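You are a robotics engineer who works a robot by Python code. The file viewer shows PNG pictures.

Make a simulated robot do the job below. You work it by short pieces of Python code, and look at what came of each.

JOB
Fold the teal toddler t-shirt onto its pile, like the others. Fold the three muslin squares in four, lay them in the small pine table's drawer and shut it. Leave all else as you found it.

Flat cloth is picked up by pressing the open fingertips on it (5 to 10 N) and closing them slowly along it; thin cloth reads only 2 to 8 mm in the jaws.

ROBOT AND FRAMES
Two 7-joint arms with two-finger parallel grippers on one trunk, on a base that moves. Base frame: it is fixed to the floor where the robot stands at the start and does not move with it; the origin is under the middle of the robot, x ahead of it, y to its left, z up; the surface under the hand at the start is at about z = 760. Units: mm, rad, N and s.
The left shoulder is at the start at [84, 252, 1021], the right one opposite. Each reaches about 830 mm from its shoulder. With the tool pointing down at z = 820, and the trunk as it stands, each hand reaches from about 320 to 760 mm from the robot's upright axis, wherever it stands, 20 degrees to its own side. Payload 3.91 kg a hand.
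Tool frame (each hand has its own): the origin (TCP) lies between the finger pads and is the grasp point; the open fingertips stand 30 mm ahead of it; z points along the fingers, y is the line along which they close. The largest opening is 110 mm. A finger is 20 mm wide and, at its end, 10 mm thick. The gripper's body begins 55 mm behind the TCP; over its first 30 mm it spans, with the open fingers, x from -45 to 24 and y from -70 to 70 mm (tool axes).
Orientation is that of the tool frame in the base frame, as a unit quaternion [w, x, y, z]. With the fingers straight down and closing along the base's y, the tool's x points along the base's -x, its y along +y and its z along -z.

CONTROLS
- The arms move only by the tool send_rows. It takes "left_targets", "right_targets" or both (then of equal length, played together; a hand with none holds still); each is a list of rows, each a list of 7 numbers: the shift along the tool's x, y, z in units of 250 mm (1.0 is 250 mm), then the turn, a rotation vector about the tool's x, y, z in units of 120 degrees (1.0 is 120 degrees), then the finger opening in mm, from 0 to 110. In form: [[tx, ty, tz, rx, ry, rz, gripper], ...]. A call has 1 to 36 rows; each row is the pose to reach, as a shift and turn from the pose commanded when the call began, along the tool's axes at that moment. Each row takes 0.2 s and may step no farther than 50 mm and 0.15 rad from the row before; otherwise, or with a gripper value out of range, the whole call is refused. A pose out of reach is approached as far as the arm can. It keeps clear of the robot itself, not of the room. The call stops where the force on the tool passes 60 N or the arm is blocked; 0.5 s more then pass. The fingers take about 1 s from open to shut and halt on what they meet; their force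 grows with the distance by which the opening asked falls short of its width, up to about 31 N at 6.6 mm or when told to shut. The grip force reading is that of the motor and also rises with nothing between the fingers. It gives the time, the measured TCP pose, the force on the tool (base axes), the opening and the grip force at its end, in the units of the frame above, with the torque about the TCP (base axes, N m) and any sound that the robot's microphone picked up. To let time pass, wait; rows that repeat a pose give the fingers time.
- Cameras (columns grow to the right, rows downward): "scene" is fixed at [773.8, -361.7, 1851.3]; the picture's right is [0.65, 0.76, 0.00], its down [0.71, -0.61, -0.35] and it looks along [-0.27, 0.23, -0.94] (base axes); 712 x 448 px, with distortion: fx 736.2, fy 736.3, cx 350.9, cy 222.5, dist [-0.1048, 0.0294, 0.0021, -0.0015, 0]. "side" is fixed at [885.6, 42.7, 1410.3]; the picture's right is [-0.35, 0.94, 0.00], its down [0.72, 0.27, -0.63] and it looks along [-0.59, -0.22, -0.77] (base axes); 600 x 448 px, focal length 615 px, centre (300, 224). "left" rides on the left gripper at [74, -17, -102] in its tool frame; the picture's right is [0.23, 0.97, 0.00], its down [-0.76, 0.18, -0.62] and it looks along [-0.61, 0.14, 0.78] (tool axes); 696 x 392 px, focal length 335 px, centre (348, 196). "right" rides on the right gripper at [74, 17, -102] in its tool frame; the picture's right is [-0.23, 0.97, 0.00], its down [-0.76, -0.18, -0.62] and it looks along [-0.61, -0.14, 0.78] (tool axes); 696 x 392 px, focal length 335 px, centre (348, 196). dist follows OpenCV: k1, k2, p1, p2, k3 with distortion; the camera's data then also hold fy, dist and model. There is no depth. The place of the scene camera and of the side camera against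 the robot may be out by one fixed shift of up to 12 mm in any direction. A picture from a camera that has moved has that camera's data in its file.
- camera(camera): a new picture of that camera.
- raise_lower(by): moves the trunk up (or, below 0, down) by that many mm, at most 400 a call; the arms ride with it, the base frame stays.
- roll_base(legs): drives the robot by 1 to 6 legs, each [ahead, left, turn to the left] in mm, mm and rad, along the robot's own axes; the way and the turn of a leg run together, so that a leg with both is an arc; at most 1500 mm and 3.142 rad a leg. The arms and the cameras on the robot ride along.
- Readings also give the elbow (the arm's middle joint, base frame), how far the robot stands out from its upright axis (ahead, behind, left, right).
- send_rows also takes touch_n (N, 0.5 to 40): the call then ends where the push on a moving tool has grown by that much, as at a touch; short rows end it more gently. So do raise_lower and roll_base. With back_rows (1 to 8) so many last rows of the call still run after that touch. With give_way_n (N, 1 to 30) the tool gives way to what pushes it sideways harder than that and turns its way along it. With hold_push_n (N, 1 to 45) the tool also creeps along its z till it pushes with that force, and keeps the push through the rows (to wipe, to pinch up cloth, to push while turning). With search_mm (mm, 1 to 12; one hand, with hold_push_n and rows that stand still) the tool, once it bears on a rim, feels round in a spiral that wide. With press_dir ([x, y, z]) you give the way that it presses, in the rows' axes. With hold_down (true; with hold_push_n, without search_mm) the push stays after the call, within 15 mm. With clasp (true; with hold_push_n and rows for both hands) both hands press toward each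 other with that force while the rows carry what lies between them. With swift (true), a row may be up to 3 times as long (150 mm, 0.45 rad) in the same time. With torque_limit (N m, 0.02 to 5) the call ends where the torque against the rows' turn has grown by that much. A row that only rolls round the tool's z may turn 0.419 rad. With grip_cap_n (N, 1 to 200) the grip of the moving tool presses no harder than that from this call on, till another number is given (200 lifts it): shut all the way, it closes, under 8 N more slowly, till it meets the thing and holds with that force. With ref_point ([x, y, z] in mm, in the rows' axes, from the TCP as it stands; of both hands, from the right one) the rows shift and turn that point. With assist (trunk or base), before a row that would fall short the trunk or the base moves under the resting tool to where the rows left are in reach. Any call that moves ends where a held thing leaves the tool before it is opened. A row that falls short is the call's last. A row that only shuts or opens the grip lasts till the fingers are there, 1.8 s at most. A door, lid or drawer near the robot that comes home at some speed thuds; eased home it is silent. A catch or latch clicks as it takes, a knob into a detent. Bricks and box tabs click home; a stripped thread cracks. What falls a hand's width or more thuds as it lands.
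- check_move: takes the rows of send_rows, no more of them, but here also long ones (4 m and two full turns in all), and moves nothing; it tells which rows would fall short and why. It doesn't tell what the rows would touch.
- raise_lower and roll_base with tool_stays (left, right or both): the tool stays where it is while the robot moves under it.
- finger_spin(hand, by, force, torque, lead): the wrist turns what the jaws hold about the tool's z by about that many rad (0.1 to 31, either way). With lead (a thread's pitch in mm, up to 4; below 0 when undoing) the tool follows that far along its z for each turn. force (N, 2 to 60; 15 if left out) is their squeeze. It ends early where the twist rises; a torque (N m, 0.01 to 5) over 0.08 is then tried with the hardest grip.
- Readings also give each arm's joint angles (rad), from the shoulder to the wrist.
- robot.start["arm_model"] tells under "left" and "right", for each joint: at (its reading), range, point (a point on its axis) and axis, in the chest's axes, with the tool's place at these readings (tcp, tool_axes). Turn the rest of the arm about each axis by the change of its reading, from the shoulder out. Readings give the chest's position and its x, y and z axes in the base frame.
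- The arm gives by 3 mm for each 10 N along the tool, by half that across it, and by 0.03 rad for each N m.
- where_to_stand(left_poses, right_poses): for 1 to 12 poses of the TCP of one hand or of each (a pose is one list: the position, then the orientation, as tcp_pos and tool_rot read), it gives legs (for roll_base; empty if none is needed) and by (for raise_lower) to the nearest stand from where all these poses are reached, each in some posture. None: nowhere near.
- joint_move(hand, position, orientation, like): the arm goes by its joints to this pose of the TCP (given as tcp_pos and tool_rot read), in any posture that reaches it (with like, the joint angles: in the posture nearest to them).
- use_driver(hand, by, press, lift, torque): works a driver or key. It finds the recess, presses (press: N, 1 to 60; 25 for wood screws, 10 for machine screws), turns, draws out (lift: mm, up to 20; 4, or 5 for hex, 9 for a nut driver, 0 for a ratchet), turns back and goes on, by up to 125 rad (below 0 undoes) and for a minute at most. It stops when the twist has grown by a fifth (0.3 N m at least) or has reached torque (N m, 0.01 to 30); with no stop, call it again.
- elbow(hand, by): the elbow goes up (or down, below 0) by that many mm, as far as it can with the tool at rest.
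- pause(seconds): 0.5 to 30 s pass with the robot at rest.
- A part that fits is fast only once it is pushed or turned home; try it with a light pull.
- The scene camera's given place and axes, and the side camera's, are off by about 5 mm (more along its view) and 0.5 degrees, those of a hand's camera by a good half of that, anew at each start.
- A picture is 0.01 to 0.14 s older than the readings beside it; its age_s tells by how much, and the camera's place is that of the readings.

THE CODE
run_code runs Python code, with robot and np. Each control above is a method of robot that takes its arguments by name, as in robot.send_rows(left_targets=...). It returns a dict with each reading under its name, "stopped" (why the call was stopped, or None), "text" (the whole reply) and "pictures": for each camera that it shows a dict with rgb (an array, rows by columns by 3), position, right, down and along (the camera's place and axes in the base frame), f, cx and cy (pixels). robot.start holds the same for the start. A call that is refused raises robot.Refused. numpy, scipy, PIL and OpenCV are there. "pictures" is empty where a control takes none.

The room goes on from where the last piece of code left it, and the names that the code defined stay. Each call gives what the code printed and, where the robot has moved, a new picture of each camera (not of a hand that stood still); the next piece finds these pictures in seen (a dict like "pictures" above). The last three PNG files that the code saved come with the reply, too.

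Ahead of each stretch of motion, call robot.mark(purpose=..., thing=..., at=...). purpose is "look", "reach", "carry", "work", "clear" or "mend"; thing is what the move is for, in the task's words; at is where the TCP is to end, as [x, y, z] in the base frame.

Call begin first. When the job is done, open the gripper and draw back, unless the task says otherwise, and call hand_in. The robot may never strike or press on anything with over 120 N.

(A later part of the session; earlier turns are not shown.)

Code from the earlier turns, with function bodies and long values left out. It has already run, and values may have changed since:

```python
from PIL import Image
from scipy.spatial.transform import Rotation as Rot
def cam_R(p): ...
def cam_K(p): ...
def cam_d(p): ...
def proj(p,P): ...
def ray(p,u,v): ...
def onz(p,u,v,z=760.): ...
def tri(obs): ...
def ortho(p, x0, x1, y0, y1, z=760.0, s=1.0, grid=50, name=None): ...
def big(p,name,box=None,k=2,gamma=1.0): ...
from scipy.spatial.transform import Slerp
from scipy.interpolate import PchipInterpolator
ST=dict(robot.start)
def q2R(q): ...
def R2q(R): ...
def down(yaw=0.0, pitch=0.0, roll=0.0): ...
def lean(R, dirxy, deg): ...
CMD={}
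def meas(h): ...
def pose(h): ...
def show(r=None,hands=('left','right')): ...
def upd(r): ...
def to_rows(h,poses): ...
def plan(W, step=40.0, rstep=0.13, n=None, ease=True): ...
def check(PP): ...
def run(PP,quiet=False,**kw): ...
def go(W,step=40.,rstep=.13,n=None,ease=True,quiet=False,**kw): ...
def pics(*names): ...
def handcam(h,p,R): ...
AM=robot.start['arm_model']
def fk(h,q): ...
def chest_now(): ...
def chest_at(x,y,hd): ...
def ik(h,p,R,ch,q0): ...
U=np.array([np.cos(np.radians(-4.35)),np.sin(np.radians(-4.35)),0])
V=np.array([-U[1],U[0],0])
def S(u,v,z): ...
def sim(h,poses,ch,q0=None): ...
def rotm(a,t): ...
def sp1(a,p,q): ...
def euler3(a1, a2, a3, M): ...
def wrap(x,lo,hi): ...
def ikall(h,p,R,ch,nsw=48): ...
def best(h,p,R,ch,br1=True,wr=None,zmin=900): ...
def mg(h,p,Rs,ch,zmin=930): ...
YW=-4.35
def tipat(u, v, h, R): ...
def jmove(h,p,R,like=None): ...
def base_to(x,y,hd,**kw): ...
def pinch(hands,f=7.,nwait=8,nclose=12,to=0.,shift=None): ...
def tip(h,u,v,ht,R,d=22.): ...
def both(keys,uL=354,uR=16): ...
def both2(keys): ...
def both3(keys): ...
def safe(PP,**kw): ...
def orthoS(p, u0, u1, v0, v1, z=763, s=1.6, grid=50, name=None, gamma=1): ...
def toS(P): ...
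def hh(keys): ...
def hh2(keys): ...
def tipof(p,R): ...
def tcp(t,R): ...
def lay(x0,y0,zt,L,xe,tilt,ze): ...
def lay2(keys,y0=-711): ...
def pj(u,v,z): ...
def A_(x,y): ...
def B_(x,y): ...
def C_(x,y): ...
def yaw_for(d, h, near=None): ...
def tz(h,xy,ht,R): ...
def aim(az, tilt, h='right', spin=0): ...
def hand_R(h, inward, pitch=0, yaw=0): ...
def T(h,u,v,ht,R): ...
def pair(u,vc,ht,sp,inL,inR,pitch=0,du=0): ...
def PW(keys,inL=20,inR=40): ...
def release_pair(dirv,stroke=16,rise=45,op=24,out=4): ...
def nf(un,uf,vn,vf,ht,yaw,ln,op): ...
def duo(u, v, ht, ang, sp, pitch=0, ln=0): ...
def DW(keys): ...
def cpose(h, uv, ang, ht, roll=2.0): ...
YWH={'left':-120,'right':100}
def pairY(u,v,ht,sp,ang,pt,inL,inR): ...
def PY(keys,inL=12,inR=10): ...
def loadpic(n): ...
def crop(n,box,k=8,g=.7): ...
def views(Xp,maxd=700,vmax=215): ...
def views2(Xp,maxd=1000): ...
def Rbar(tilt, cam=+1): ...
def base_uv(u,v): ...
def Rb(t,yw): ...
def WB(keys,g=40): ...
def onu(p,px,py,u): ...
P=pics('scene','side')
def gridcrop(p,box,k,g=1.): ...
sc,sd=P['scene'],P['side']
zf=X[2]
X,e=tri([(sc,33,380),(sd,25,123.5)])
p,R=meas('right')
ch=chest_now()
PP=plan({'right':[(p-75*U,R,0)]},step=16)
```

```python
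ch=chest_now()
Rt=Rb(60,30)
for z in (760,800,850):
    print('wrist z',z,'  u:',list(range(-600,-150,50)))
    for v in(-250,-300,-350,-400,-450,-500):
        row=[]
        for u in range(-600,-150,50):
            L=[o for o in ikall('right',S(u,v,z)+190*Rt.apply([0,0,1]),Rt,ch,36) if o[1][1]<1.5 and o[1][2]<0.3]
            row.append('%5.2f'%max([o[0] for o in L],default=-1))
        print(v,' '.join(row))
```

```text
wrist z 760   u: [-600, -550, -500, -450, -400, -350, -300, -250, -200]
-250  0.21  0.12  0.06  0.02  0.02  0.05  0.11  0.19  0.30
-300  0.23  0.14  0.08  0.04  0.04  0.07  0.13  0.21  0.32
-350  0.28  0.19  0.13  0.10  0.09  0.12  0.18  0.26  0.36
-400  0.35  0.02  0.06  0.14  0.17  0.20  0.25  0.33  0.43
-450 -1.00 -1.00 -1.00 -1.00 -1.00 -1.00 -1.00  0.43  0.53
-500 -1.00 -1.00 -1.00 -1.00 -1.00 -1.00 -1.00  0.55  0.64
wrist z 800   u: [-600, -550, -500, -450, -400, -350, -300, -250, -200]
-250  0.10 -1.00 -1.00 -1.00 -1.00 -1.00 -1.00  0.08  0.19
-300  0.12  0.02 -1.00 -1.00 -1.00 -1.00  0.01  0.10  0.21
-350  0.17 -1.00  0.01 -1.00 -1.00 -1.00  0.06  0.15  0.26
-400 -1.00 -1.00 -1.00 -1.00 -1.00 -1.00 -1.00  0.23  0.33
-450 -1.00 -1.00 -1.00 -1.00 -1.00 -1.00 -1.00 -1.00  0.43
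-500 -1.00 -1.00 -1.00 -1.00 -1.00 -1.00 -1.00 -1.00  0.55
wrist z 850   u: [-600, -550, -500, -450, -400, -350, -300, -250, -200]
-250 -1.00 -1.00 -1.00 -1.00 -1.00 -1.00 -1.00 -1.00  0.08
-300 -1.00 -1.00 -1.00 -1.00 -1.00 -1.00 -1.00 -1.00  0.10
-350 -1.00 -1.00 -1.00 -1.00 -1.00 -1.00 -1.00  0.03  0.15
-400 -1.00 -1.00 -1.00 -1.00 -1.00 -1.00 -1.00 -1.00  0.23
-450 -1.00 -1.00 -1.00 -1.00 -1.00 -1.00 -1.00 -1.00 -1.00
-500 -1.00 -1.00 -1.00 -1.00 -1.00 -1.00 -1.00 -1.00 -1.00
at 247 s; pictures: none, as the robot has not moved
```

```python
p,R=meas('right')
robot.mark(purpose='clear',thing="drawer's handle",at=[float(x) for x in p-40*U+[0,0,150]])
R2=Rb(86,12)
PP={'right':[(p,R,22),(p-6*U,R,32),(p-22*U,Slerp([0,1],Rot.concatenate([R,R2]))(.5),34),(p-38*U,R2,34)]}
r=safe(PP)
print(toS(meas('right')[0]))
if r is not None and r['stopped'] is None and toS(meas('right')[0])[0]<-390:
    r=upd(robot.raise_lower(by=150)); CMD.clear(); show(r); print(toS(meas('right')[0]),ST['chest axes'])
```

```text
t 248.6 stopped: None base [-86.3, -94.7, -0.075] out [650.0, 320.0, 390.0, 640.0] chest [-18.2, -99.8, 1030.9]
  right pos [-3.1, -454.5, 679.7] z [ 0.99  0.14 -0.08] y [-0.07 -0.02 -1.  ] F [0.4, 0.1, 0.1] w 34.7 g 0.2 elb [-49.9, -663.0, 900.1] q [0.69, 1.28, -2.2, 2.03, 1.24, 1.86, -2.43]
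   right joints allow a turn about the tool's z of: [5.411, -0.524]
[-395.37666643 -340.97111555  679.7       ]
t 251.1 stopped: None base [-86.3, -94.7, -0.075] out [650.0, 280.0, 360.0, 640.0] chest [-48.9, -97.7, 1177.4]
  left pos [509.9, -58.0, 1049.9] z [-0. -0. -1.] y [ 0.83 -0.56 -0.  ] F [0.0, -0.3, -0.1] w 36.9 g 0.0 elb [319.9, 162.0, 1135.0] q [1.83, 0.18, -1.05, 1.16, 1.23, -1.95, -1.21]
  right pos [-3.1, -454.3, 829.2] z [ 0.99  0.14 -0.08] y [-0.08 -0.02 -1.  ] F [0.1, 0.0, 0.1] w 34.7 g 0.1 elb [-116.0, -665.2, 1079.9] q [-0.09, 1.36, -1.44, 2.07, 1.2, 1.63, -2.35]
[-395.39183621 -340.77169169  829.2       ] [[0.915, -0.0661, -0.3979], [0.0721, 0.9974, 0.0], [0.3969, -0.0286, 0.9174]]
at 251 s; pictures: scene, right, left, side
```

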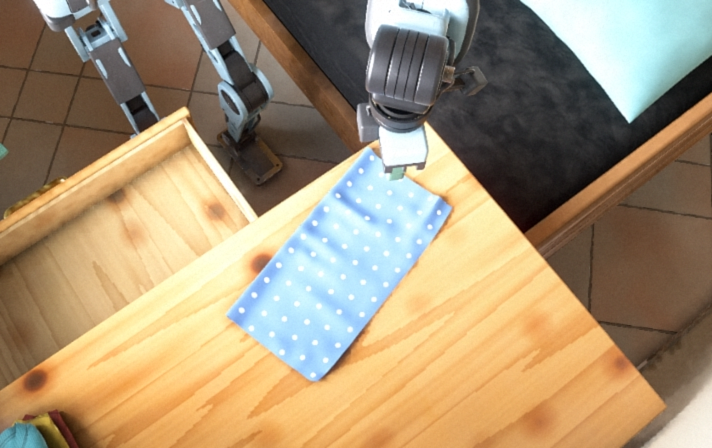

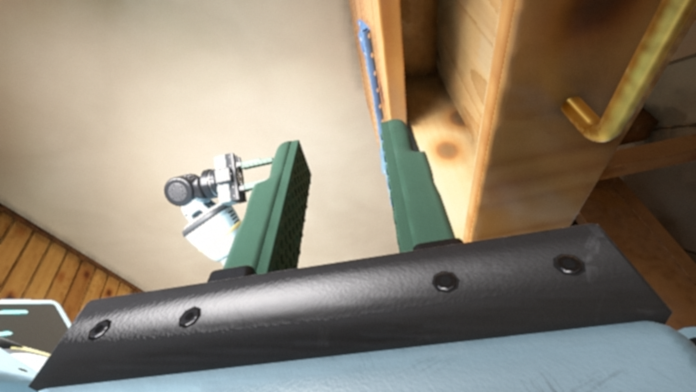

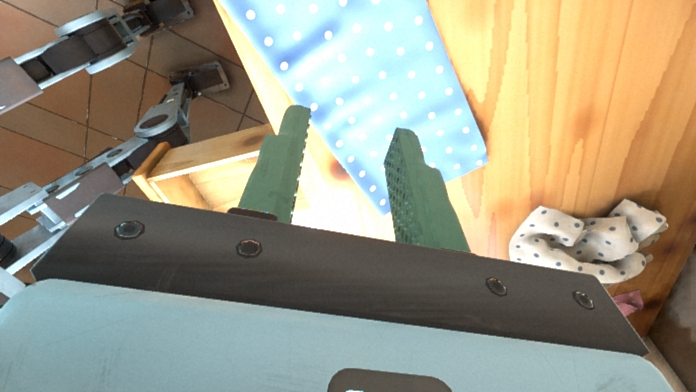

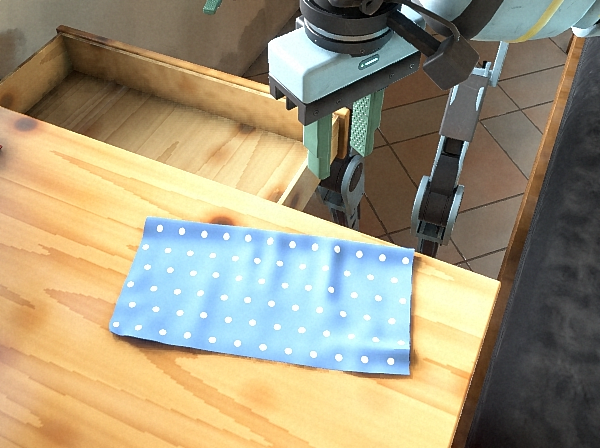

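```python
def fk(h,q,ch):
    m=AM[h]; A=[np.array(a)/np.linalg.norm(a) for a in m['axis']]; Pn=[np.array(x) for x in m['point']]; at=m['at']
    M=np.eye(3); t=np.zeros(3); ax=[]; pt=[]
    for i in range(7):
        ax.append(M@A[i]); pt.append(M@Pn[i]+t); Ri=rotm(A[i],q[i]-at[i]); t=t+M@(Pn[i]-Ri@Pn[i]); M=M@Ri
    p=M@np.array(m['tcp'])+t; Rm=M@np.array(m['tool_axes']).T; cp,cR=ch
    J=np.array([np.r_[cR@np.cross(a,p-b)/300.,cR@a] for a,b in zip(ax,pt)]).T
    return cR@p+cp,Rot.from_matrix(cR@Rm),J,cR@pt[3]+cp
def follow(h,L,q=None,ch=None,k=.02,every=3):
    q=np.array(ST[h+'_joint angles'] if q is None else q,float); ch=ch or chest_now(); lo,hi=np.array(AM[h]['range']).T; out=[]
    for p,R,g in L:
        for it in range(25):
            pp,RR,J,el=fk(h,q,ch); e=np.r_[(p-pp)/300.,(R*RR.inv()).as_rotvec()]
            gr=np.maximum(0,.35-(q-lo))-np.maximum(0,.35-(hi-q))
            Ji=J.T@np.linalg.inv(J@J.T+1e-3*np.eye(6)); dq=Ji@e*.5+(np.eye(7)-Ji@J)@gr*.3
            q=np.clip(q+dq,lo,hi)
        out.append((q.copy(),np.linalg.norm(e[:3])*300,np.linalg.norm(e[3:]),el))
    for i,o in enumerate(out):
        if every and (i%every==0 or i==len(out)-1): print(i,o[0].round(2).tolist(),'err %.0f %.2f'%o[1:3],'elb',toS(o[3]).round().tolist())
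    return out
Rn=down(YW+17.5)
W=WB([(-290,-345,830,86,12),(-185,-355,850,86,16),(-149,-385,918,78,24),(-101,-390,974,62,24),(-51,-350,1011,42,18),(-25,-260,1020,20,-10)],30)
W['right'].append((S(5,-60,1000),Rn,30))
PP=plan(W); o=follow('right',PP['right'],every=2); print(check(PP))
P=pics('scene','side')
Image.fromarray(np.vstack([orthoS(P[c],-80,250,-220,240,z=763,s=2.4) for c in('scene','side')])).save('a.png')
```

```text
0 [-0.06, 1.37, -1.42, 2.1, 1.23, 1.59, -2.35] err 0 0.00 elb [-487.0, -561.0, 1083.0]
2 [0.05, 1.42, -1.33, 2.15, 1.36, 1.44, -2.3] err 0 0.00 elb [-469.0, -565.0, 1092.0]
4 [0.19, 1.45, -1.22, 2.16, 1.47, 1.24, -2.25] err 0 0.00 elb [-452.0, -568.0, 1102.0]
6 [0.29, 1.55, -1.14, 2.17, 1.54, 1.05, -2.15] err 0 0.00 elb [-439.0, -573.0, 1133.0]
8 [0.36, 1.84, -1.04, 2.26, 1.57, 0.83, -1.93] err 0 0.00 elb [-429.0, -568.0, 1233.0]
10 [0.41, 2.04, -0.82, 2.32, 1.84, 0.46, -1.89] err 0 0.00 elb [-428.0, -548.0, 1299.0]
12 [0.2, 2.27, -0.43, 2.33, 2.41, 0.29, -2.06] err 0 0.00 elb [-378.0, -502.0, 1365.0]
14 [0.03, 2.57, -0.24, 2.31, 2.63, 0.22, -1.83] err 6 0.06 elb [-320.0, -427.0, 1415.0]
16 [-0.04, 2.57, -0.15, 2.27, 2.66, 0.13, -1.39] err 27 0.36 elb [-302.0, -425.0, 1406.0]
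18 [-0.07, 2.57, 0.02, 2.19, 2.05, -0.16, -0.48] err 27 0.44 elb [-294.0, -421.0, 1404.0]
20 [-0.55, 2.32, 0.92, 2.08, 1.53, -1.17, -0.04] err 0 0.00 elb [-237.0, -466.0, 1297.0]
22 [-0.81, 2.38, 1.25, 1.99, 1.53, -1.4, 0.19] err 0 0.00 elb [-200.0, -449.0, 1249.0]
24 [-0.87, 2.5, 1.3, 1.88, 1.6, -1.43, 0.42] err 0 0.00 elb [-174.0, -415.0, 1244.0]
26 [-0.9, 2.57, 1.32, 1.76, 1.68, -1.43, 0.64] err 24 0.06 elb [-161.0, -396.0, 1239.0]
28 [-0.93, 2.57, 1.33, 1.66, 1.75, -1.41, 0.86] err 72 0.17 elb [-159.0, -396.0, 1230.0]
29 [-0.94, 2.57, 1.33, 1.64, 1.77, -1.41, 0.91] err 83 0.19 elb [-159.0, -396.0, 1228.0]
right hand would fall short: row 27, 28, 29, 30 (row 27: joint 2 at its end (1 is at the shoulder); short by 14.0 mm and 0.07 rad; another posture of the arm reaches the last pose; with assist the robot looks for a place from which the rows are in reach)
at 251 s; pictures: scene, side, a.png
```

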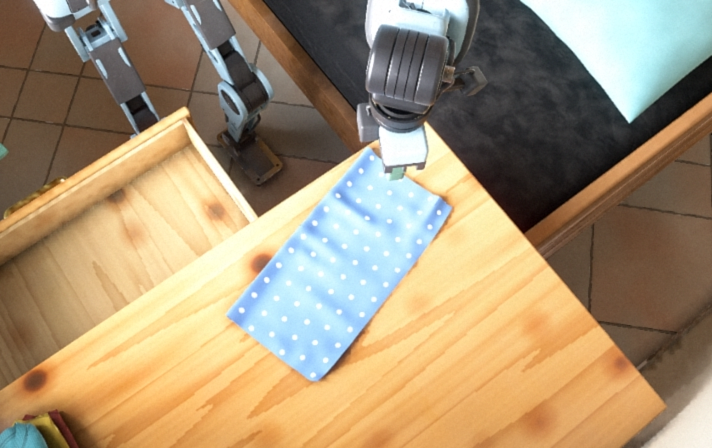

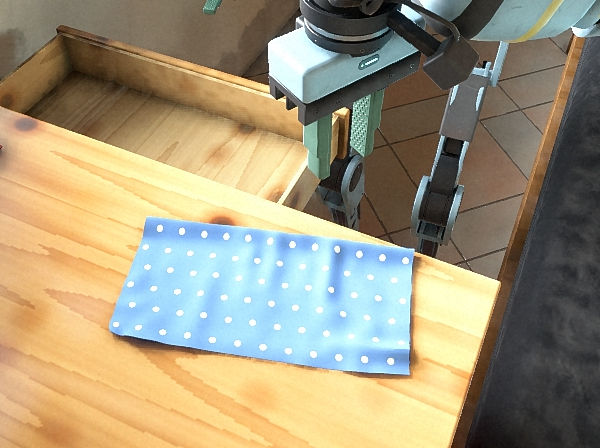

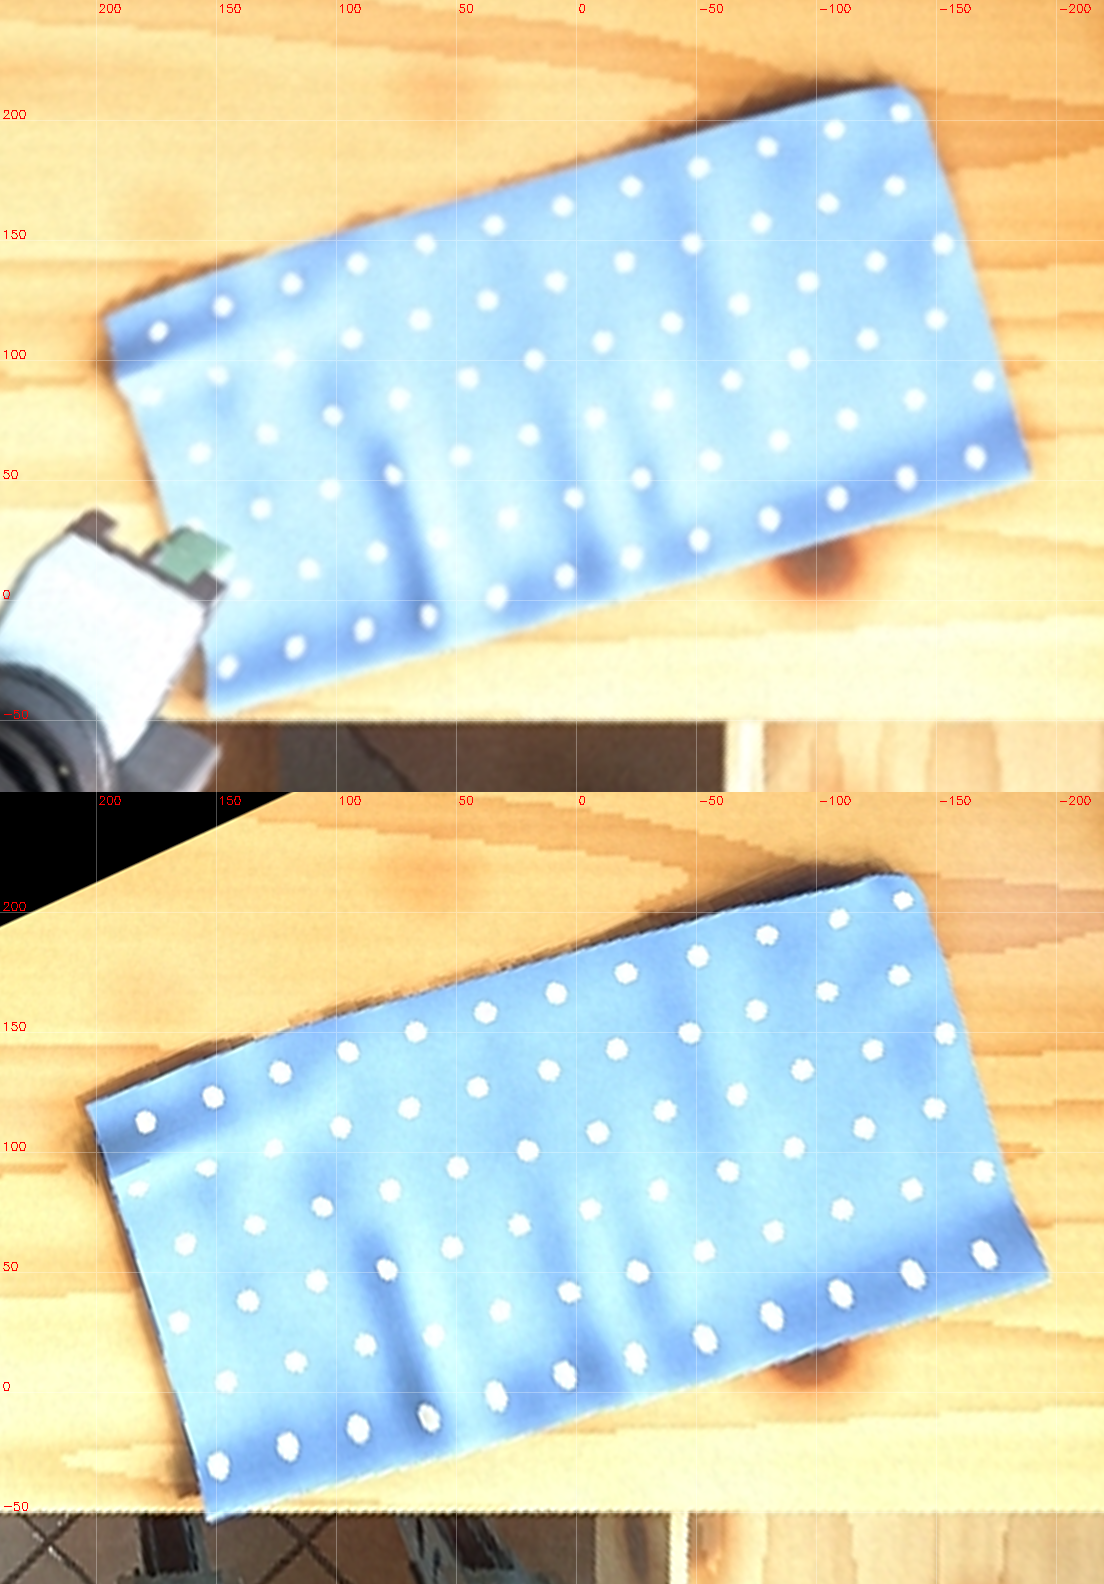

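```python
def gpts(h,p,R):
    cy=17 if h=='right' else -17
    L=[[x,y,z] for x in(-45,24) for y in(-72,72) for z in(-55,-115)]+[[x,y,30] for x in(-10,10) for y in(-30,30)]+[[x,cy+y,z] for x in(55,100) for y in(-25,25) for z in(-80,-125)]+[[x,y,z] for x in(-55,55) for y in(-55,55) for z in(-150,-230)]
    return np.array([toS(p+R.apply(l)) for l in L])
ch=chest_now(); q0=np.array(ST['right_joint angles'])
tgt=S(5,-60,1000)
L=[o for o in ikall('right',tgt,Rn,ch) if o[1][1]<1.5 and o[1][2]<0 and o[1][5]<0]
for o in L[::2]: print(round(o[0],2),o[1].round(2).tolist(),toS(o[2]).round().tolist())
q1=max(L,key=lambda o:o[0])[1]
for s in np.linspace(0,1,11):
    p,R,J,el=fk('right',q0+(q1-q0)*s,ch); G=gpts('right',p,R); print(round(s,1),toS(p).round(),R.apply([0,0,1]).round(2),'low',G[G[:,2].argmin()].round(),'vmin',G[:,1].min().round(),'elb',toS(el).round())
W=WB([(-290,-325,822,86,5),(-170,-295,825,86,0),(-60,-270,860,80,0),(20,-240,920,62,-3),(40,-200,980,36,-15),(25,-130,1000,14,-42)],30)
W['right'].append((S(5,-60,1000),Rn,30))
PP=plan(W); o=follow('right',PP['right'],every=2); print(check(PP))
```

```text
0.07 [2.66, 0.07, -2.5, 1.6, 2.45, -0.91, 0.57] [-175.0, -244.0, 1360.0]
0.28 [2.54, 0.2, -2.29, 1.6, 2.19, -1.05, 0.73] [-158.0, -284.0, 1327.0]
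0.5 [2.38, 0.3, -2.06, 1.6, 1.97, -1.22, 0.83] [-144.0, -314.0, 1284.0]
0.6 [2.2, 0.37, -1.81, 1.6, 1.78, -1.41, 0.89] [-134.0, -332.0, 1234.0]
0.41 [2.01, 0.39, -1.55, 1.6, 1.6, -1.6, 0.91] [-129.0, -338.0, 1180.0]
0.21 [1.82, 0.36, -1.29, 1.6, 1.42, -1.79, 0.9] [-130.0, -330.0, 1126.0]
0.02 [1.64, 0.29, -1.05, 1.6, 1.23, -1.98, 0.85] [-136.0, -310.0, 1076.0]
0.0 [-395. -341.  829.] [ 0.99  0.14 -0.08] low [-464. -311.  761.] vmin -466.0 elb [-492. -560. 1080.]
0.1 [-344. -289.  778.] [ 0.95  0.28 -0.14] low [-405. -311.  710.] vmin -433.0 elb [-480. -548. 1041.]
0.2 [-288. -232.  741.] [ 0.88  0.44 -0.19] low [-344. -326.  662.] vmin -413.0 elb [-451. -533. 1007.]
0.3 [-230. -174.  722.] [ 0.77  0.59 -0.24] low [-295. -256.  637.] vmin -382.0 elb [-408. -514.  983.]
0.4 [-177. -119.  721.] [ 0.62  0.72 -0.3 ] low [-253. -197.  643.] vmin -345.0 elb [-354. -494.  973.]
0.5 [-130.  -72.  735.] [ 0.44  0.81 -0.39] low [-172. -177.  674.] vmin -307.0 elb [-296. -470.  981.]
0.6 [-91. -39. 762.] [ 0.26  0.81 -0.52] low [-139. -150.  720.] vmin -273.0 elb [-239. -444. 1008.]
0.7 [-58. -22. 800.] [ 0.11  0.73 -0.67] low [-38. -17. 762.] vmin -244.0 elb [-190. -416. 1053.]
0.8 [-30. -22. 851.] [ 0.01  0.56 -0.83] low [-17. -28. 810.] vmin -215.0 elb [-154. -387. 1113.]
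0.9 [ -8. -36. 917.] [-0.02  0.3  -0.95] low [ -1. -56. 879.] vmin -178.0 elb [-136. -356. 1184.]
1.0 [   5.  -60. 1000.] [-0. -0. -1.] low [  5. -28. 970.] vmin -136.0 elb [-138. -324. 1260.]
0 [-0.07, 1.35, -1.42, 2.1, 1.24, 1.6, -2.36] err 0 0.00 elb [-490.0, -559.0, 1078.0]
2 [0.05, 1.32, -1.32, 2.17, 1.43, 1.48, -2.41] err 0 0.00 elb [-480.0, -556.0, 1063.0]
4 [0.17, 1.26, -1.22, 2.2, 1.61, 1.35, -2.51] err 0 0.00 elb [-468.0, -548.0, 1041.0]
6 [0.31, 1.15, -1.14, 2.19, 1.81, 1.24, -2.65] err 0 0.00 elb [-451.0, -534.0, 1009.0]
8 [0.62, 1.13, -1.23, 2.2, 2.11, 1.16, -2.79] err 0 0.00 elb [-404.0, -529.0, 1007.0]
10 [1.28, 1.1, -1.7, 2.22, 2.56, 1.24, -2.84] err 0 0.00 elb [-315.0, -523.0, 1051.0]
12 [1.97, 0.94, -2.15, 2.24, 2.86, 1.27, -2.78] err 51 0.28 elb [-231.0, -493.0, 1151.0]
14 [2.03, 0.91, -1.96, 2.34, 2.86, 1.42, -2.9] err 138 0.74 elb [-220.0, -484.0, 1171.0]
16 [1.43, 0.87, -1.06, 2.4, 2.86, 1.71, -3.0] err 182 1.06 elb [-241.0, -478.0, 1060.0]
18 [1.12, 0.44, -0.56, 2.2, 2.86, 2.01, -3.0] err 124 1.14 elb [-228.0, -366.0, 952.0]
20 [1.16, 0.19, -0.42, 2.06, 2.86, 2.01, -3.0] err 119 1.13 elb [-203.0, -290.0, 948.0]
22 [1.21, -0.03, -0.31, 1.88, 2.86, 2.01, -3.0] err 113 1.03 elb [-191.0, -222.0, 958.0]
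24 [1.23, -0.18, -0.24, 1.76, 2.86, 2.01, -3.0] err 106 0.82 elb [-191.0, -173.0, 968.0]
26 [1.24, -0.32, -0.17, 1.67, 2.86, 2.01, -3.0] err 100 0.63 elb [-198.0, -130.0, 978.0]
27 [1.23, -0.35, -0.15, 1.65, 2.86, 2.01, -3.0] err 98 0.59 elb [-201.0, -121.0, 981.0]
right hand would fall short: row 19, 20, 21, 22, 23, 24, 25, 26, 27, 28 (row 19: the arm would meet the robot's body; short by 5.0 mm and 0.052 rad; another posture of the arm reaches the last pose; with assist the robot looks for a place from which the rows are in reach)
at 251 s; pictures: scene, side
```

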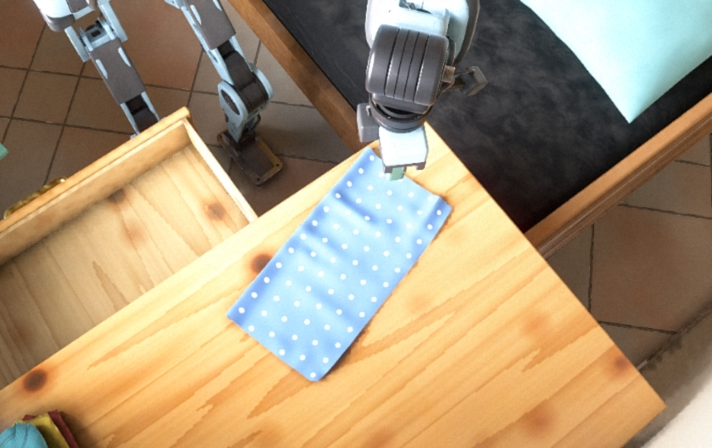

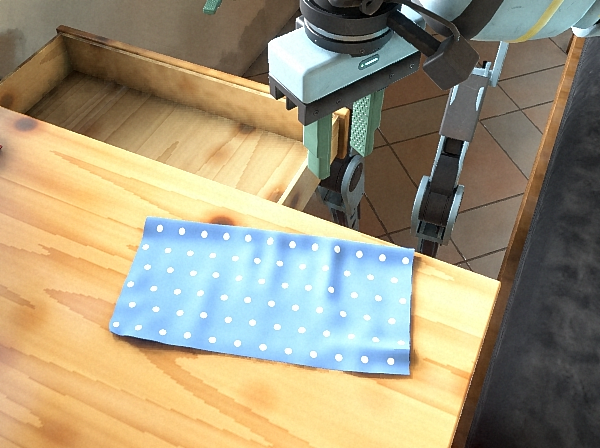

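```python
W=WB([(-290,-325,822,86,6),(-170,-300,825,86,8),(-70,-275,858,80,14)],30)
PA=plan(W,ease=False); o=follow('right',PA['right'],every=0); qa=o[-1][0]; print(qa.round(2))
for qv in ([2.1,.9,-2.1,2.0,1.9,0.0,-1.2],):
    Q=PchipInterpolator([0,.5,1],np.array([qa,qv,q1]))
    W2=[]
    for s in np.linspace(0,1,9)[1:]:
        p,R,J,el=fk('right',Q(s),ch); G=gpts('right',p,R); print(round(s,2),toS(p).round(),R.apply([0,0,1]).round(2),R.apply([1,0,0]).round(2),'low',G[G[:,2].argmin()].round(),'elb',toS(el).round()); W2.append((p,R,30))
    PP=plan({'right':W['right']+W2}); print(len(PP['right'])); o=follow('right',PP['right'],every=3); print(check(PP))
```

```text
[ 0.63  1.23 -1.12  2.18  2.12  0.8  -2.72]
0.12 [ -31. -199.  911.] [ 0.9   0.44 -0.06] [ 0.41 -0.89 -0.21] low [ -79. -236.  840.] elb [-340. -534. 1053.]
0.25 [ -12. -143.  950.] [ 0.75  0.66 -0.08] [ 0.6  -0.72 -0.35] low [ -56. -184.  879.] elb [-284. -521. 1094.]
0.38 [   0. -112.  970.] [ 0.6   0.77 -0.22] [ 0.61 -0.62 -0.5 ] low [   0. -229.  902.] elb [-246. -505. 1144.]
0.5 [  7. -94. 973.] [ 0.47  0.78 -0.41] [ 0.43 -0.61 -0.66] low [ -10. -213.  913.] elb [-221. -484. 1182.]
0.62 [  9. -78. 966.] [ 0.33  0.71 -0.62] [ 0.09 -0.67 -0.73] low [ -39. -199.  930.] elb [-197. -457. 1205.]
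0.75 [ 12. -73. 961.] [ 0.2   0.54 -0.82] [-0.35 -0.74 -0.58] low [ 42. -74. 930.] elb [-174. -421. 1228.]
0.88 [ 13. -71. 970.] [ 0.09  0.28 -0.95] [-0.74 -0.62 -0.26] low [ 30. -89. 934.] elb [-154. -377. 1247.]
1.0 [   5.  -60. 1000.] [-0. -0. -1.] [-0.97 -0.23  0.  ] low [  5. -28. 970.] elb [-138. -324. 1260.]
39
0 [-0.07, 1.35, -1.42, 2.1, 1.24, 1.6, -2.36] err 0 0.00 elb [-489.0, -559.0, 1078.0]
3 [0.11, 1.31, -1.28, 2.18, 1.49, 1.4, -2.43] err 0 0.00 elb [-473.0, -555.0, 1059.0]
6 [0.31, 1.24, -1.15, 2.16, 1.71, 1.13, -2.51] err 0 0.00 elb [-448.0, -546.0, 1035.0]
9 [0.62, 1.23, -1.12, 2.18, 2.11, 0.8, -2.71] err 0 0.00 elb [-406.0, -544.0, 1037.0]
12 [0.77, 1.12, -1.06, 2.15, 2.09, 0.5, -2.55] err 0 0.00 elb [-375.0, -529.0, 1017.0]
15 [1.08, 1.06, -1.17, 2.11, 2.41, 0.19, -2.57] err 0 0.00 elb [-323.0, -517.0, 1030.0]
18 [1.82, 1.01, -1.84, 2.05, 2.52, 0.09, -2.15] err 0 0.00 elb [-249.0, -505.0, 1129.0]
21 [2.21, 0.84, -2.21, 1.99, 2.51, -0.0, -1.65] err 0 0.00 elb [-209.0, -470.0, 1207.0]
24 [2.37, 0.67, -2.35, 1.92, 2.44, -0.14, -1.14] err 0 0.00 elb [-187.0, -430.0, 1254.0]
27 [2.36, 0.61, -2.26, 1.86, 2.03, -0.39, -0.41] err 0 0.00 elb [-176.0, -411.0, 1258.0]
30 [2.38, 0.53, -2.22, 1.8, 1.97, -0.62, -0.01] err 0 0.00 elb [-165.0, -386.0, 1269.0]
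33 [2.42, 0.42, -2.22, 1.72, 2.03, -0.82, 0.29] err 0 0.00 elb [-156.0, -352.0, 1287.0]
36 [2.47, 0.3, -2.22, 1.65, 2.06, -1.0, 0.63] err 0 0.00 elb [-153.0, -315.0, 1306.0]
38 [2.49, 0.24, -2.22, 1.6, 2.11, -1.11, 0.77] err 0 0.00 elb [-152.0, -295.0, 1314.0]
every row is in reach
at 251 s; pictures: scene, side
```

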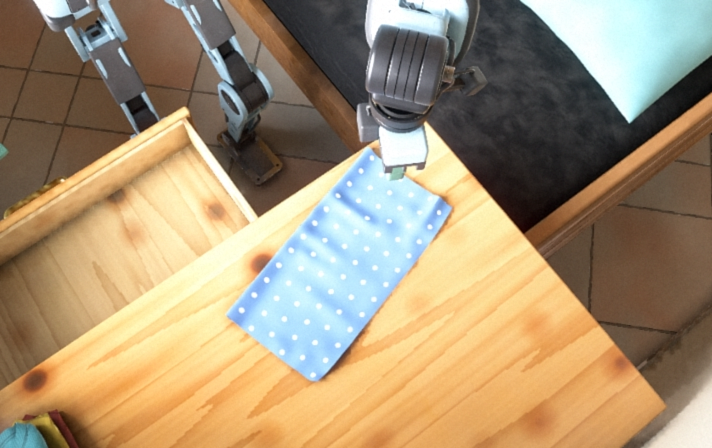

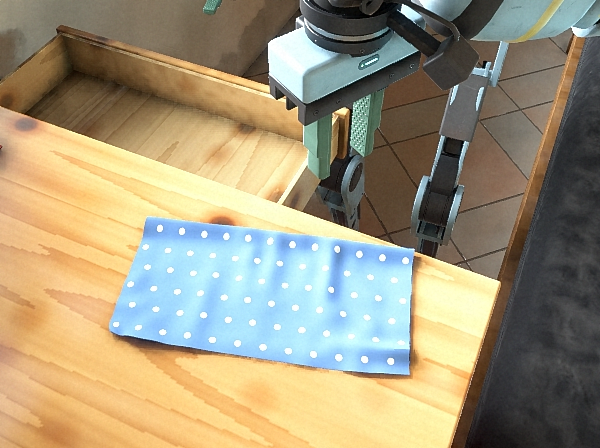

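```python
a16=np.radians(16); dv=np.array([np.cos(a16),np.sin(a16)])
Np=np.array([6,-13.5]); Fp=np.array([178,33.])
YWH['left']=-90
pL,RL,sL=cpose('left',Fp-15*dv,196,0)
D3=dv[0]*U+dv[1]*V
RR=lean(down(YW+16),D3,4); pR=T('right',*(Np+14*dv),0,RR)
robot.mark(purpose='reach',thing='blue muslin square',at=[float(x) for x in pR])
b0=np.array(ST['robot x, y, heading'][:2])
base_to(*base_uv(-475,-55),YW)
off=np.r_[np.array(ST['robot x, y, heading'][:2])-b0,0]
WR=[(p+off,R,g) for p,R,g in W['right']+W2]
endR=pR+[0,0,150+45]-10*D3
n=len(WR); corr=endR-WR[-1][0]
WR=[(p+corr*max(0,(i-3)/(n-4))**1.3,R,g) for i,(p,R,g) in enumerate(WR)]; WR[-1]=(endR,RR,30)
PP=plan({'right':WR},step=44,rstep=.14); N=len(PP['right'])
PL=plan({'left':[(pL+[0,0,150+45],RL,40)]},n=N); PP['left']=PL['left']
print(N); o=follow('right',PP['right'],every=6); o=follow('left',PP['left'],every=12); print(check(PP))
```

```text
t 252.7 stopped: None base [-56.4, -164.0, -0.074] out [650.0, 280.0, 360.0, 640.0] chest [-22.5, -166.2, 1177.3]
  left pos [536.3, -127.3, 1050.1] z [ 0. -0. -1.] y [ 0.83 -0.56  0.  ] F [0.1, -0.1, -0.3] w 36.9 g 0.0 elb [347.1, 94.2, 1135.0] q [1.83, 0.18, -1.05, 1.17, 1.23, -1.95, -1.21]
  right pos [22.8, -522.7, 829.5] z [ 0.99  0.14 -0.08] y [-0.07 -0.02 -1.  ] F [-0.1, 0.2, 0.1] w 34.7 g 0.1 elb [-91.1, -732.9, 1080.0] q [-0.09, 1.36, -1.44, 2.07, 1.2, 1.63, -2.35]
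36
0 [-0.06, 1.36, -1.42, 2.1, 1.24, 1.6, -2.36] err 0 0.00 elb [-458.0, -626.0, 1078.0]
6 [0.37, 1.23, -1.13, 2.16, 1.77, 1.05, -2.53] err 0 0.00 elb [-410.0, -612.0, 1033.0]
12 [0.88, 1.08, -1.07, 2.14, 2.22, 0.37, -2.58] err 0 0.00 elb [-324.0, -588.0, 1015.0]
18 [2.11, 0.8, -2.15, 2.03, 2.52, 0.15, -1.82] err 0 0.00 elb [-168.0, -528.0, 1185.0]
24 [2.49, 0.31, -2.48, 1.89, 2.48, -0.05, -0.71] err 0 0.00 elb [-125.0, -392.0, 1305.0]
30 [2.41, 0.18, -2.22, 1.67, 2.05, -0.72, 0.42] err 0 0.00 elb [-108.0, -341.0, 1291.0]
35 [2.5, -0.06, -2.21, 1.52, 2.16, -0.99, 0.97] err 0 0.00 elb [-122.0, -264.0, 1318.0]
0 [2.0, 0.24, -1.38, 1.17, 1.52, -1.76, -1.16] err 0 0.00 elb [-89.0, 249.0, 1182.0]
12 [2.06, 0.21, -1.56, 1.06, 1.64, -1.64, -0.95] err 0 0.00 elb [-88.0, 238.0, 1197.0]
24 [2.03, 0.16, -1.57, 0.94, 1.63, -1.62, -0.76] err 0 0.00 elb [-86.0, 222.0, 1186.0]
35 [2.0, 0.11, -1.58, 0.8, 1.62, -1.6, -0.6] err 0 0.00 elb [-85.0, 204.0, 1176.0]
every row is in reach
at 253 s; pictures: scene, right, left, side
```

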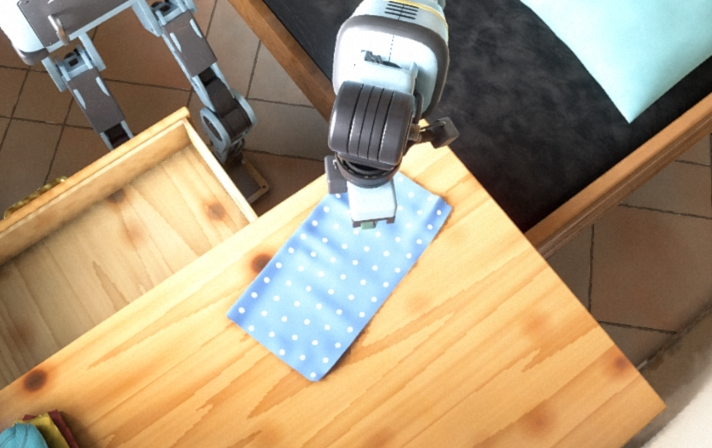

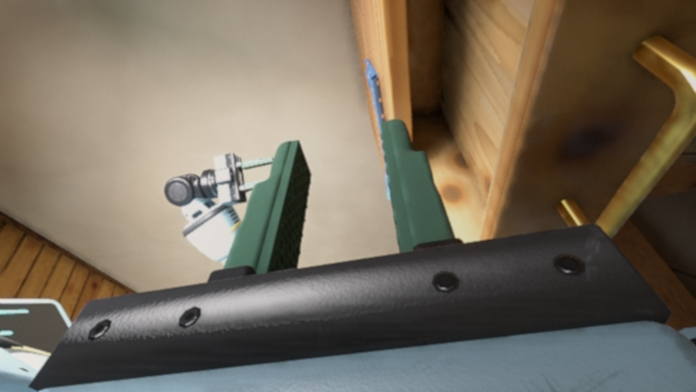

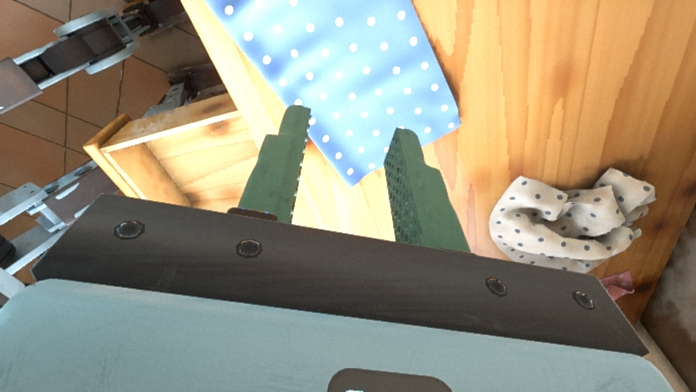

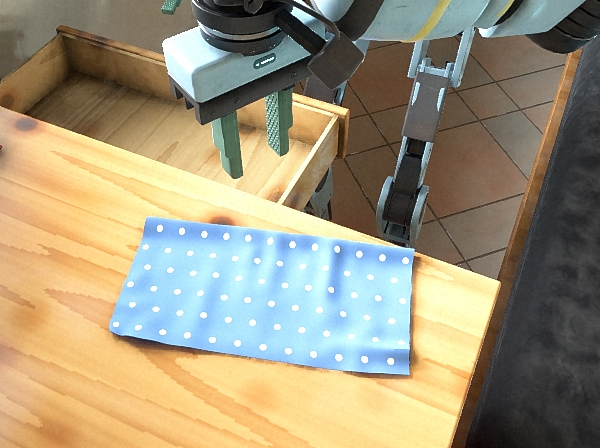

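```python
r=safe(PP)
if r is not None and r['stopped'] is None and r['right_joint angles'][5]<0 and r['right_joint angles'][1]<1.5:
    r=upd(robot.raise_lower(by=-147)); CMD.clear(); show(r)
    print(toS(meas('left')[0]),toS(meas('right')[0]))
    P=pics('left','right')
    Image.fromarray(np.hstack([orthoS(P['left'],100,230,-50,110,z=764,s=4,grid=10),orthoS(P['right'],-40,90,-90,70,z=762,s=4,grid=10)])).save('a.png')
```

```text
t 261.6 stopped: None base [-56.3, -164.3, -0.074] out [700.0, 280.0, 330.0, 320.0] chest [-22.9, -165.9, 1178.1]
  right pos [423.8, -158.3, 985.0] z [ 0.07  0.01 -1.  ] y [-0.2   0.98 -0.  ] F [0.4, 0.1, 0.2] w 30.8 g 0.0 elb [300.0, -438.0, 1252.1] q [2.26, 0.07, -1.9, 1.52, 1.8, -1.26, 1.1]
  left pos [583.0, -127.5, 989.0] z [-0.03 -0.01 -1.  ] y [ 0.98  0.2  -0.03] F [0.1, -0.1, -0.2] w 39.9 g 0.1 elb [345.9, 62.0, 1141.9] q [1.87, 0.09, -1.24, 0.81, 1.3, -1.74, -0.61]
   left joints allow a turn about the tool's z of: [2.269, -3.665] | right joints allow a turn about the tool's z of: [2.094, -4.014]
t 264.0 stopped: None base [-56.3, -164.2, -0.074] out [700.0, 320.0, 330.0, 320.0] chest [7.5, -168.0, 1034.1]
  left pos [582.5, -127.9, 842.9] z [-0.03 -0.   -1.  ] y [ 0.98  0.2  -0.03] F [0.0, -0.2, 0.1] w 39.9 g 0.0 elb [364.1, 59.1, 933.0] q [1.84, 0.07, -0.82, 1.04, 0.89, -1.98, -0.59]
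  right pos [423.5, -158.1, 838.5] z [ 0.07  0.01 -1.  ] y [-0.2   0.98 -0.  ] F [0.3, 0.1, 0.1] w 30.8 g 0.0 elb [331.9, -451.0, 961.9] q [1.97, 0.11, -1.32, 1.63, 1.31, -1.78, 1.19]
[163.76415604  29.10517476 842.9       ] [  7.51282072 -13.0678049  838.5       ]
at 264 s; pictures: scene, right, left, side, a.png
```

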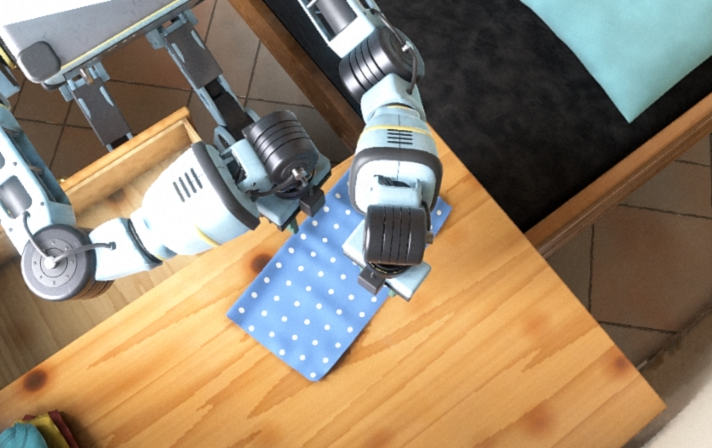

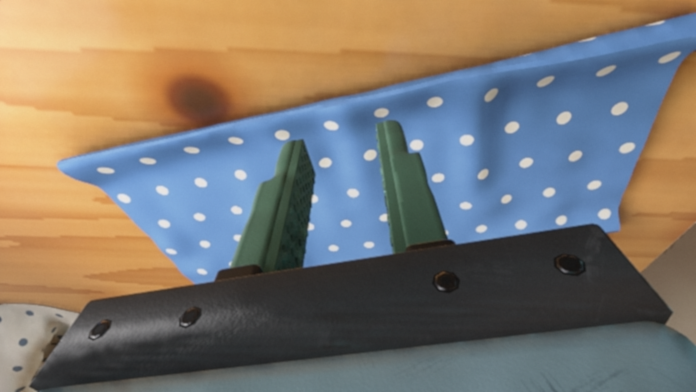

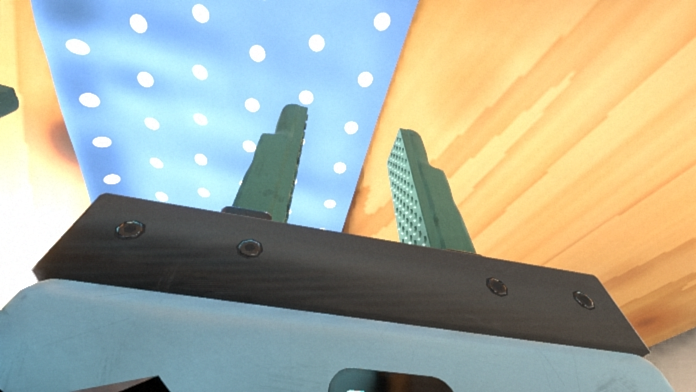

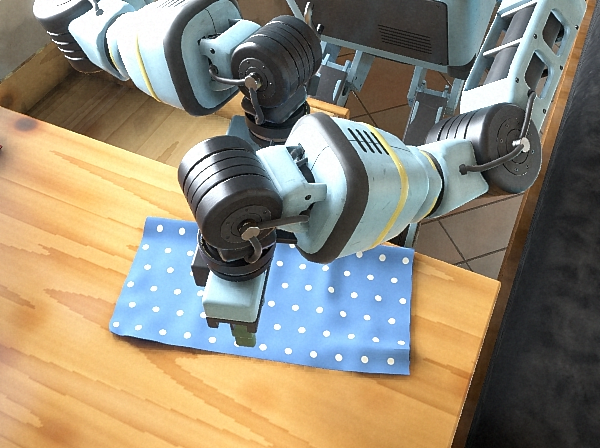

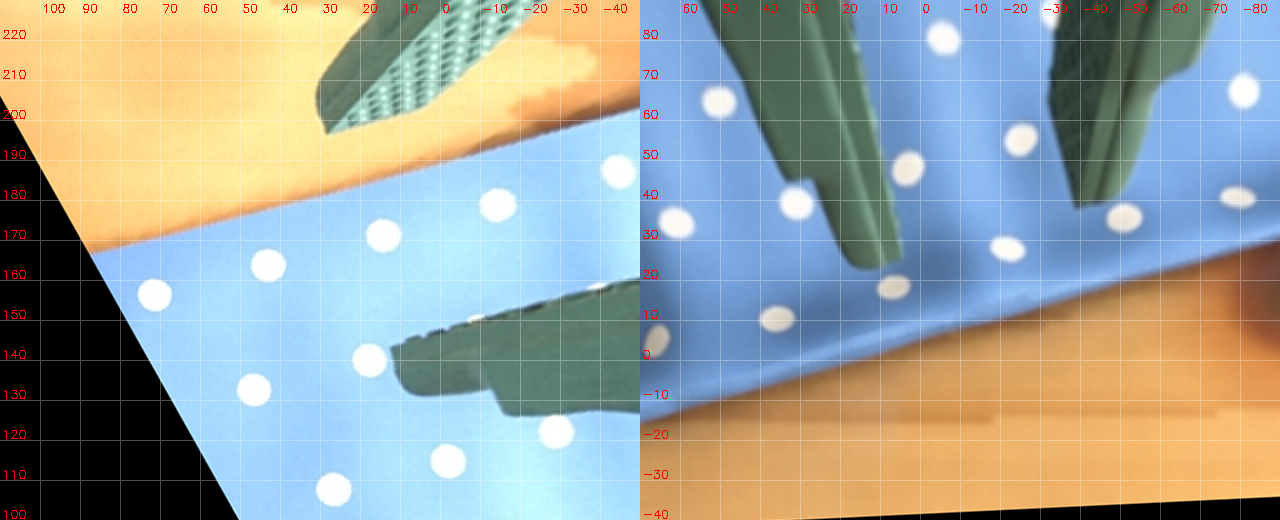

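```python
Fp=np.array([180.5,37.5]); Np=np.array([7,-15.5])
pL,RL,sL=cpose('left',Fp-15*dv,196,4)
pR=T('right',*(Np+14*dv),6,RR)
PP=plan({'left':[(pL+[0,0,16],RL,40),(pL,RL,40)],'right':[(pR+[0,0,16],RR,30),(pR,RR,30)]},step=18)
r=safe(PP)
r=pinch(('left','right'),f=7,nwait=7,nclose=13,shift={'left':sL*15})
print(toS(meas('left')[0]),toS(meas('right')[0]))
```

```text
t 265.6 stopped: None base [-56.3, -164.2, -0.074] out [700.0, 320.0, 340.0, 320.0] chest [7.6, -167.9, 1034.2]
  left pos [586.7, -123.7, 797.5] z [-0.03 -0.01 -1.  ] y [ 0.98  0.2  -0.03] F [0.0, -0.1, -0.2] w 39.9 g 0.0 elb [361.8, 73.1, 925.0] q [1.82, 0.12, -0.96, 1.02, 0.99, -1.85, -0.58]
  right pos [433.6, -156.8, 794.3] z [ 0.07  0.01 -1.  ] y [-0.2   0.98 -0.  ] F [0.4, 0.1, 0.8] w 30.8 g 0.1 elb [331.0, -453.0, 954.1] q [1.95, 0.12, -1.43, 1.59, 1.28, -1.66, 1.16]
   left joints allow a turn about the tool's z of: [2.443, -3.665] | right joints allow a turn about the tool's z of: [1.745, -3.665]
t 270.4 stopped: None base [-56.3, -164.2, -0.074] out [690.0, 320.0, 350.0, 320.0] chest [7.0, -168.0, 1034.2]
  left pos [572.2, -127.1, 794.9] z [-0.03 -0.01 -1.  ] y [ 0.98  0.2  -0.03] F [1.0, -0.2, 6.1] w 2.3 g 29.7 elb [358.9, 80.0, 914.0] q [1.79, 0.14, -0.95, 1.11, 0.99, -1.87, -0.53]
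  right pos [435.2, -156.4, 789.0] z [ 0.07  0.02 -1.  ] y [-0.2   0.98  0.  ] F [0.3, -0.5, 8.7] w 2.9 g 30.9 elb [329.8, -452.0, 950.1] q [1.94, 0.11, -1.43, 1.58, 1.27, -1.66, 1.15]
   left joints allow a turn about the tool's z of: [2.443, -3.665] | right joints allow a turn about the tool's z of: [1.571, -3.491]
[153.43314789  29.12162648 794.9       ] [ 19.05017366 -10.48526984 789.        ]
at 271 s; pictures: scene, right, left, side
```

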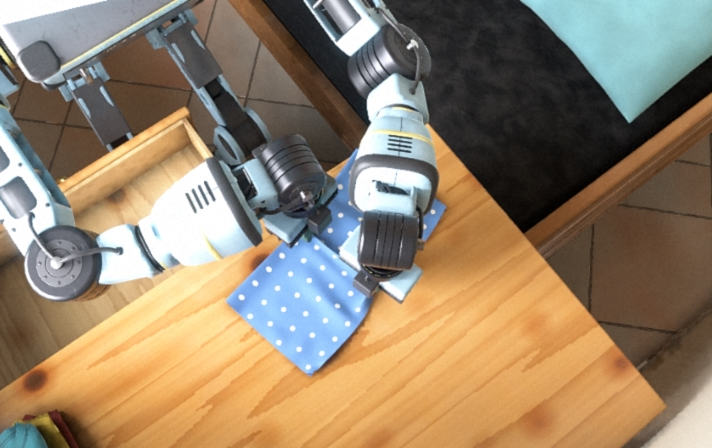

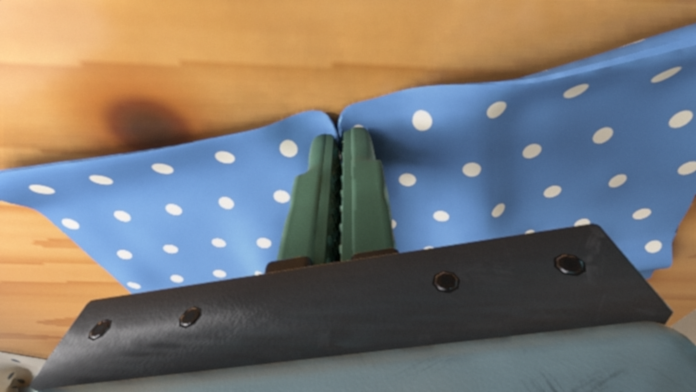

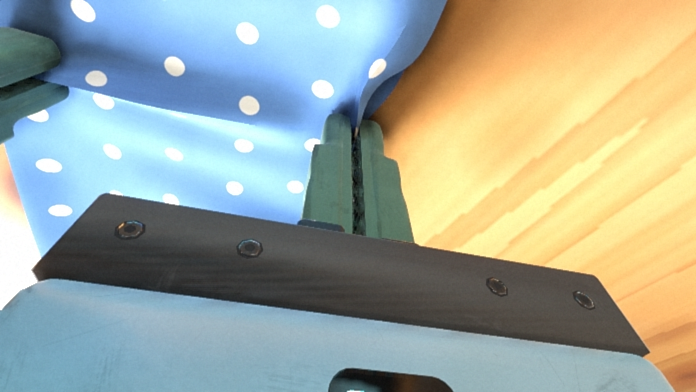

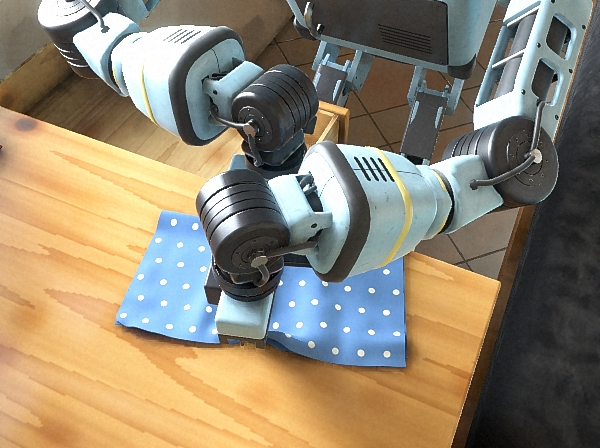

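```python
P=pics('side','left','scene')
big(P['side'],'a.png',(100,280,430,390),k=4); big(P['left'],'b.png',(260,0,500,180),k=5,gamma=.8); big(P['scene'],'c.png',(280,170,470,390),k=4)
```

```text
at 271 s; pictures: a.png, b.png, c.png
```

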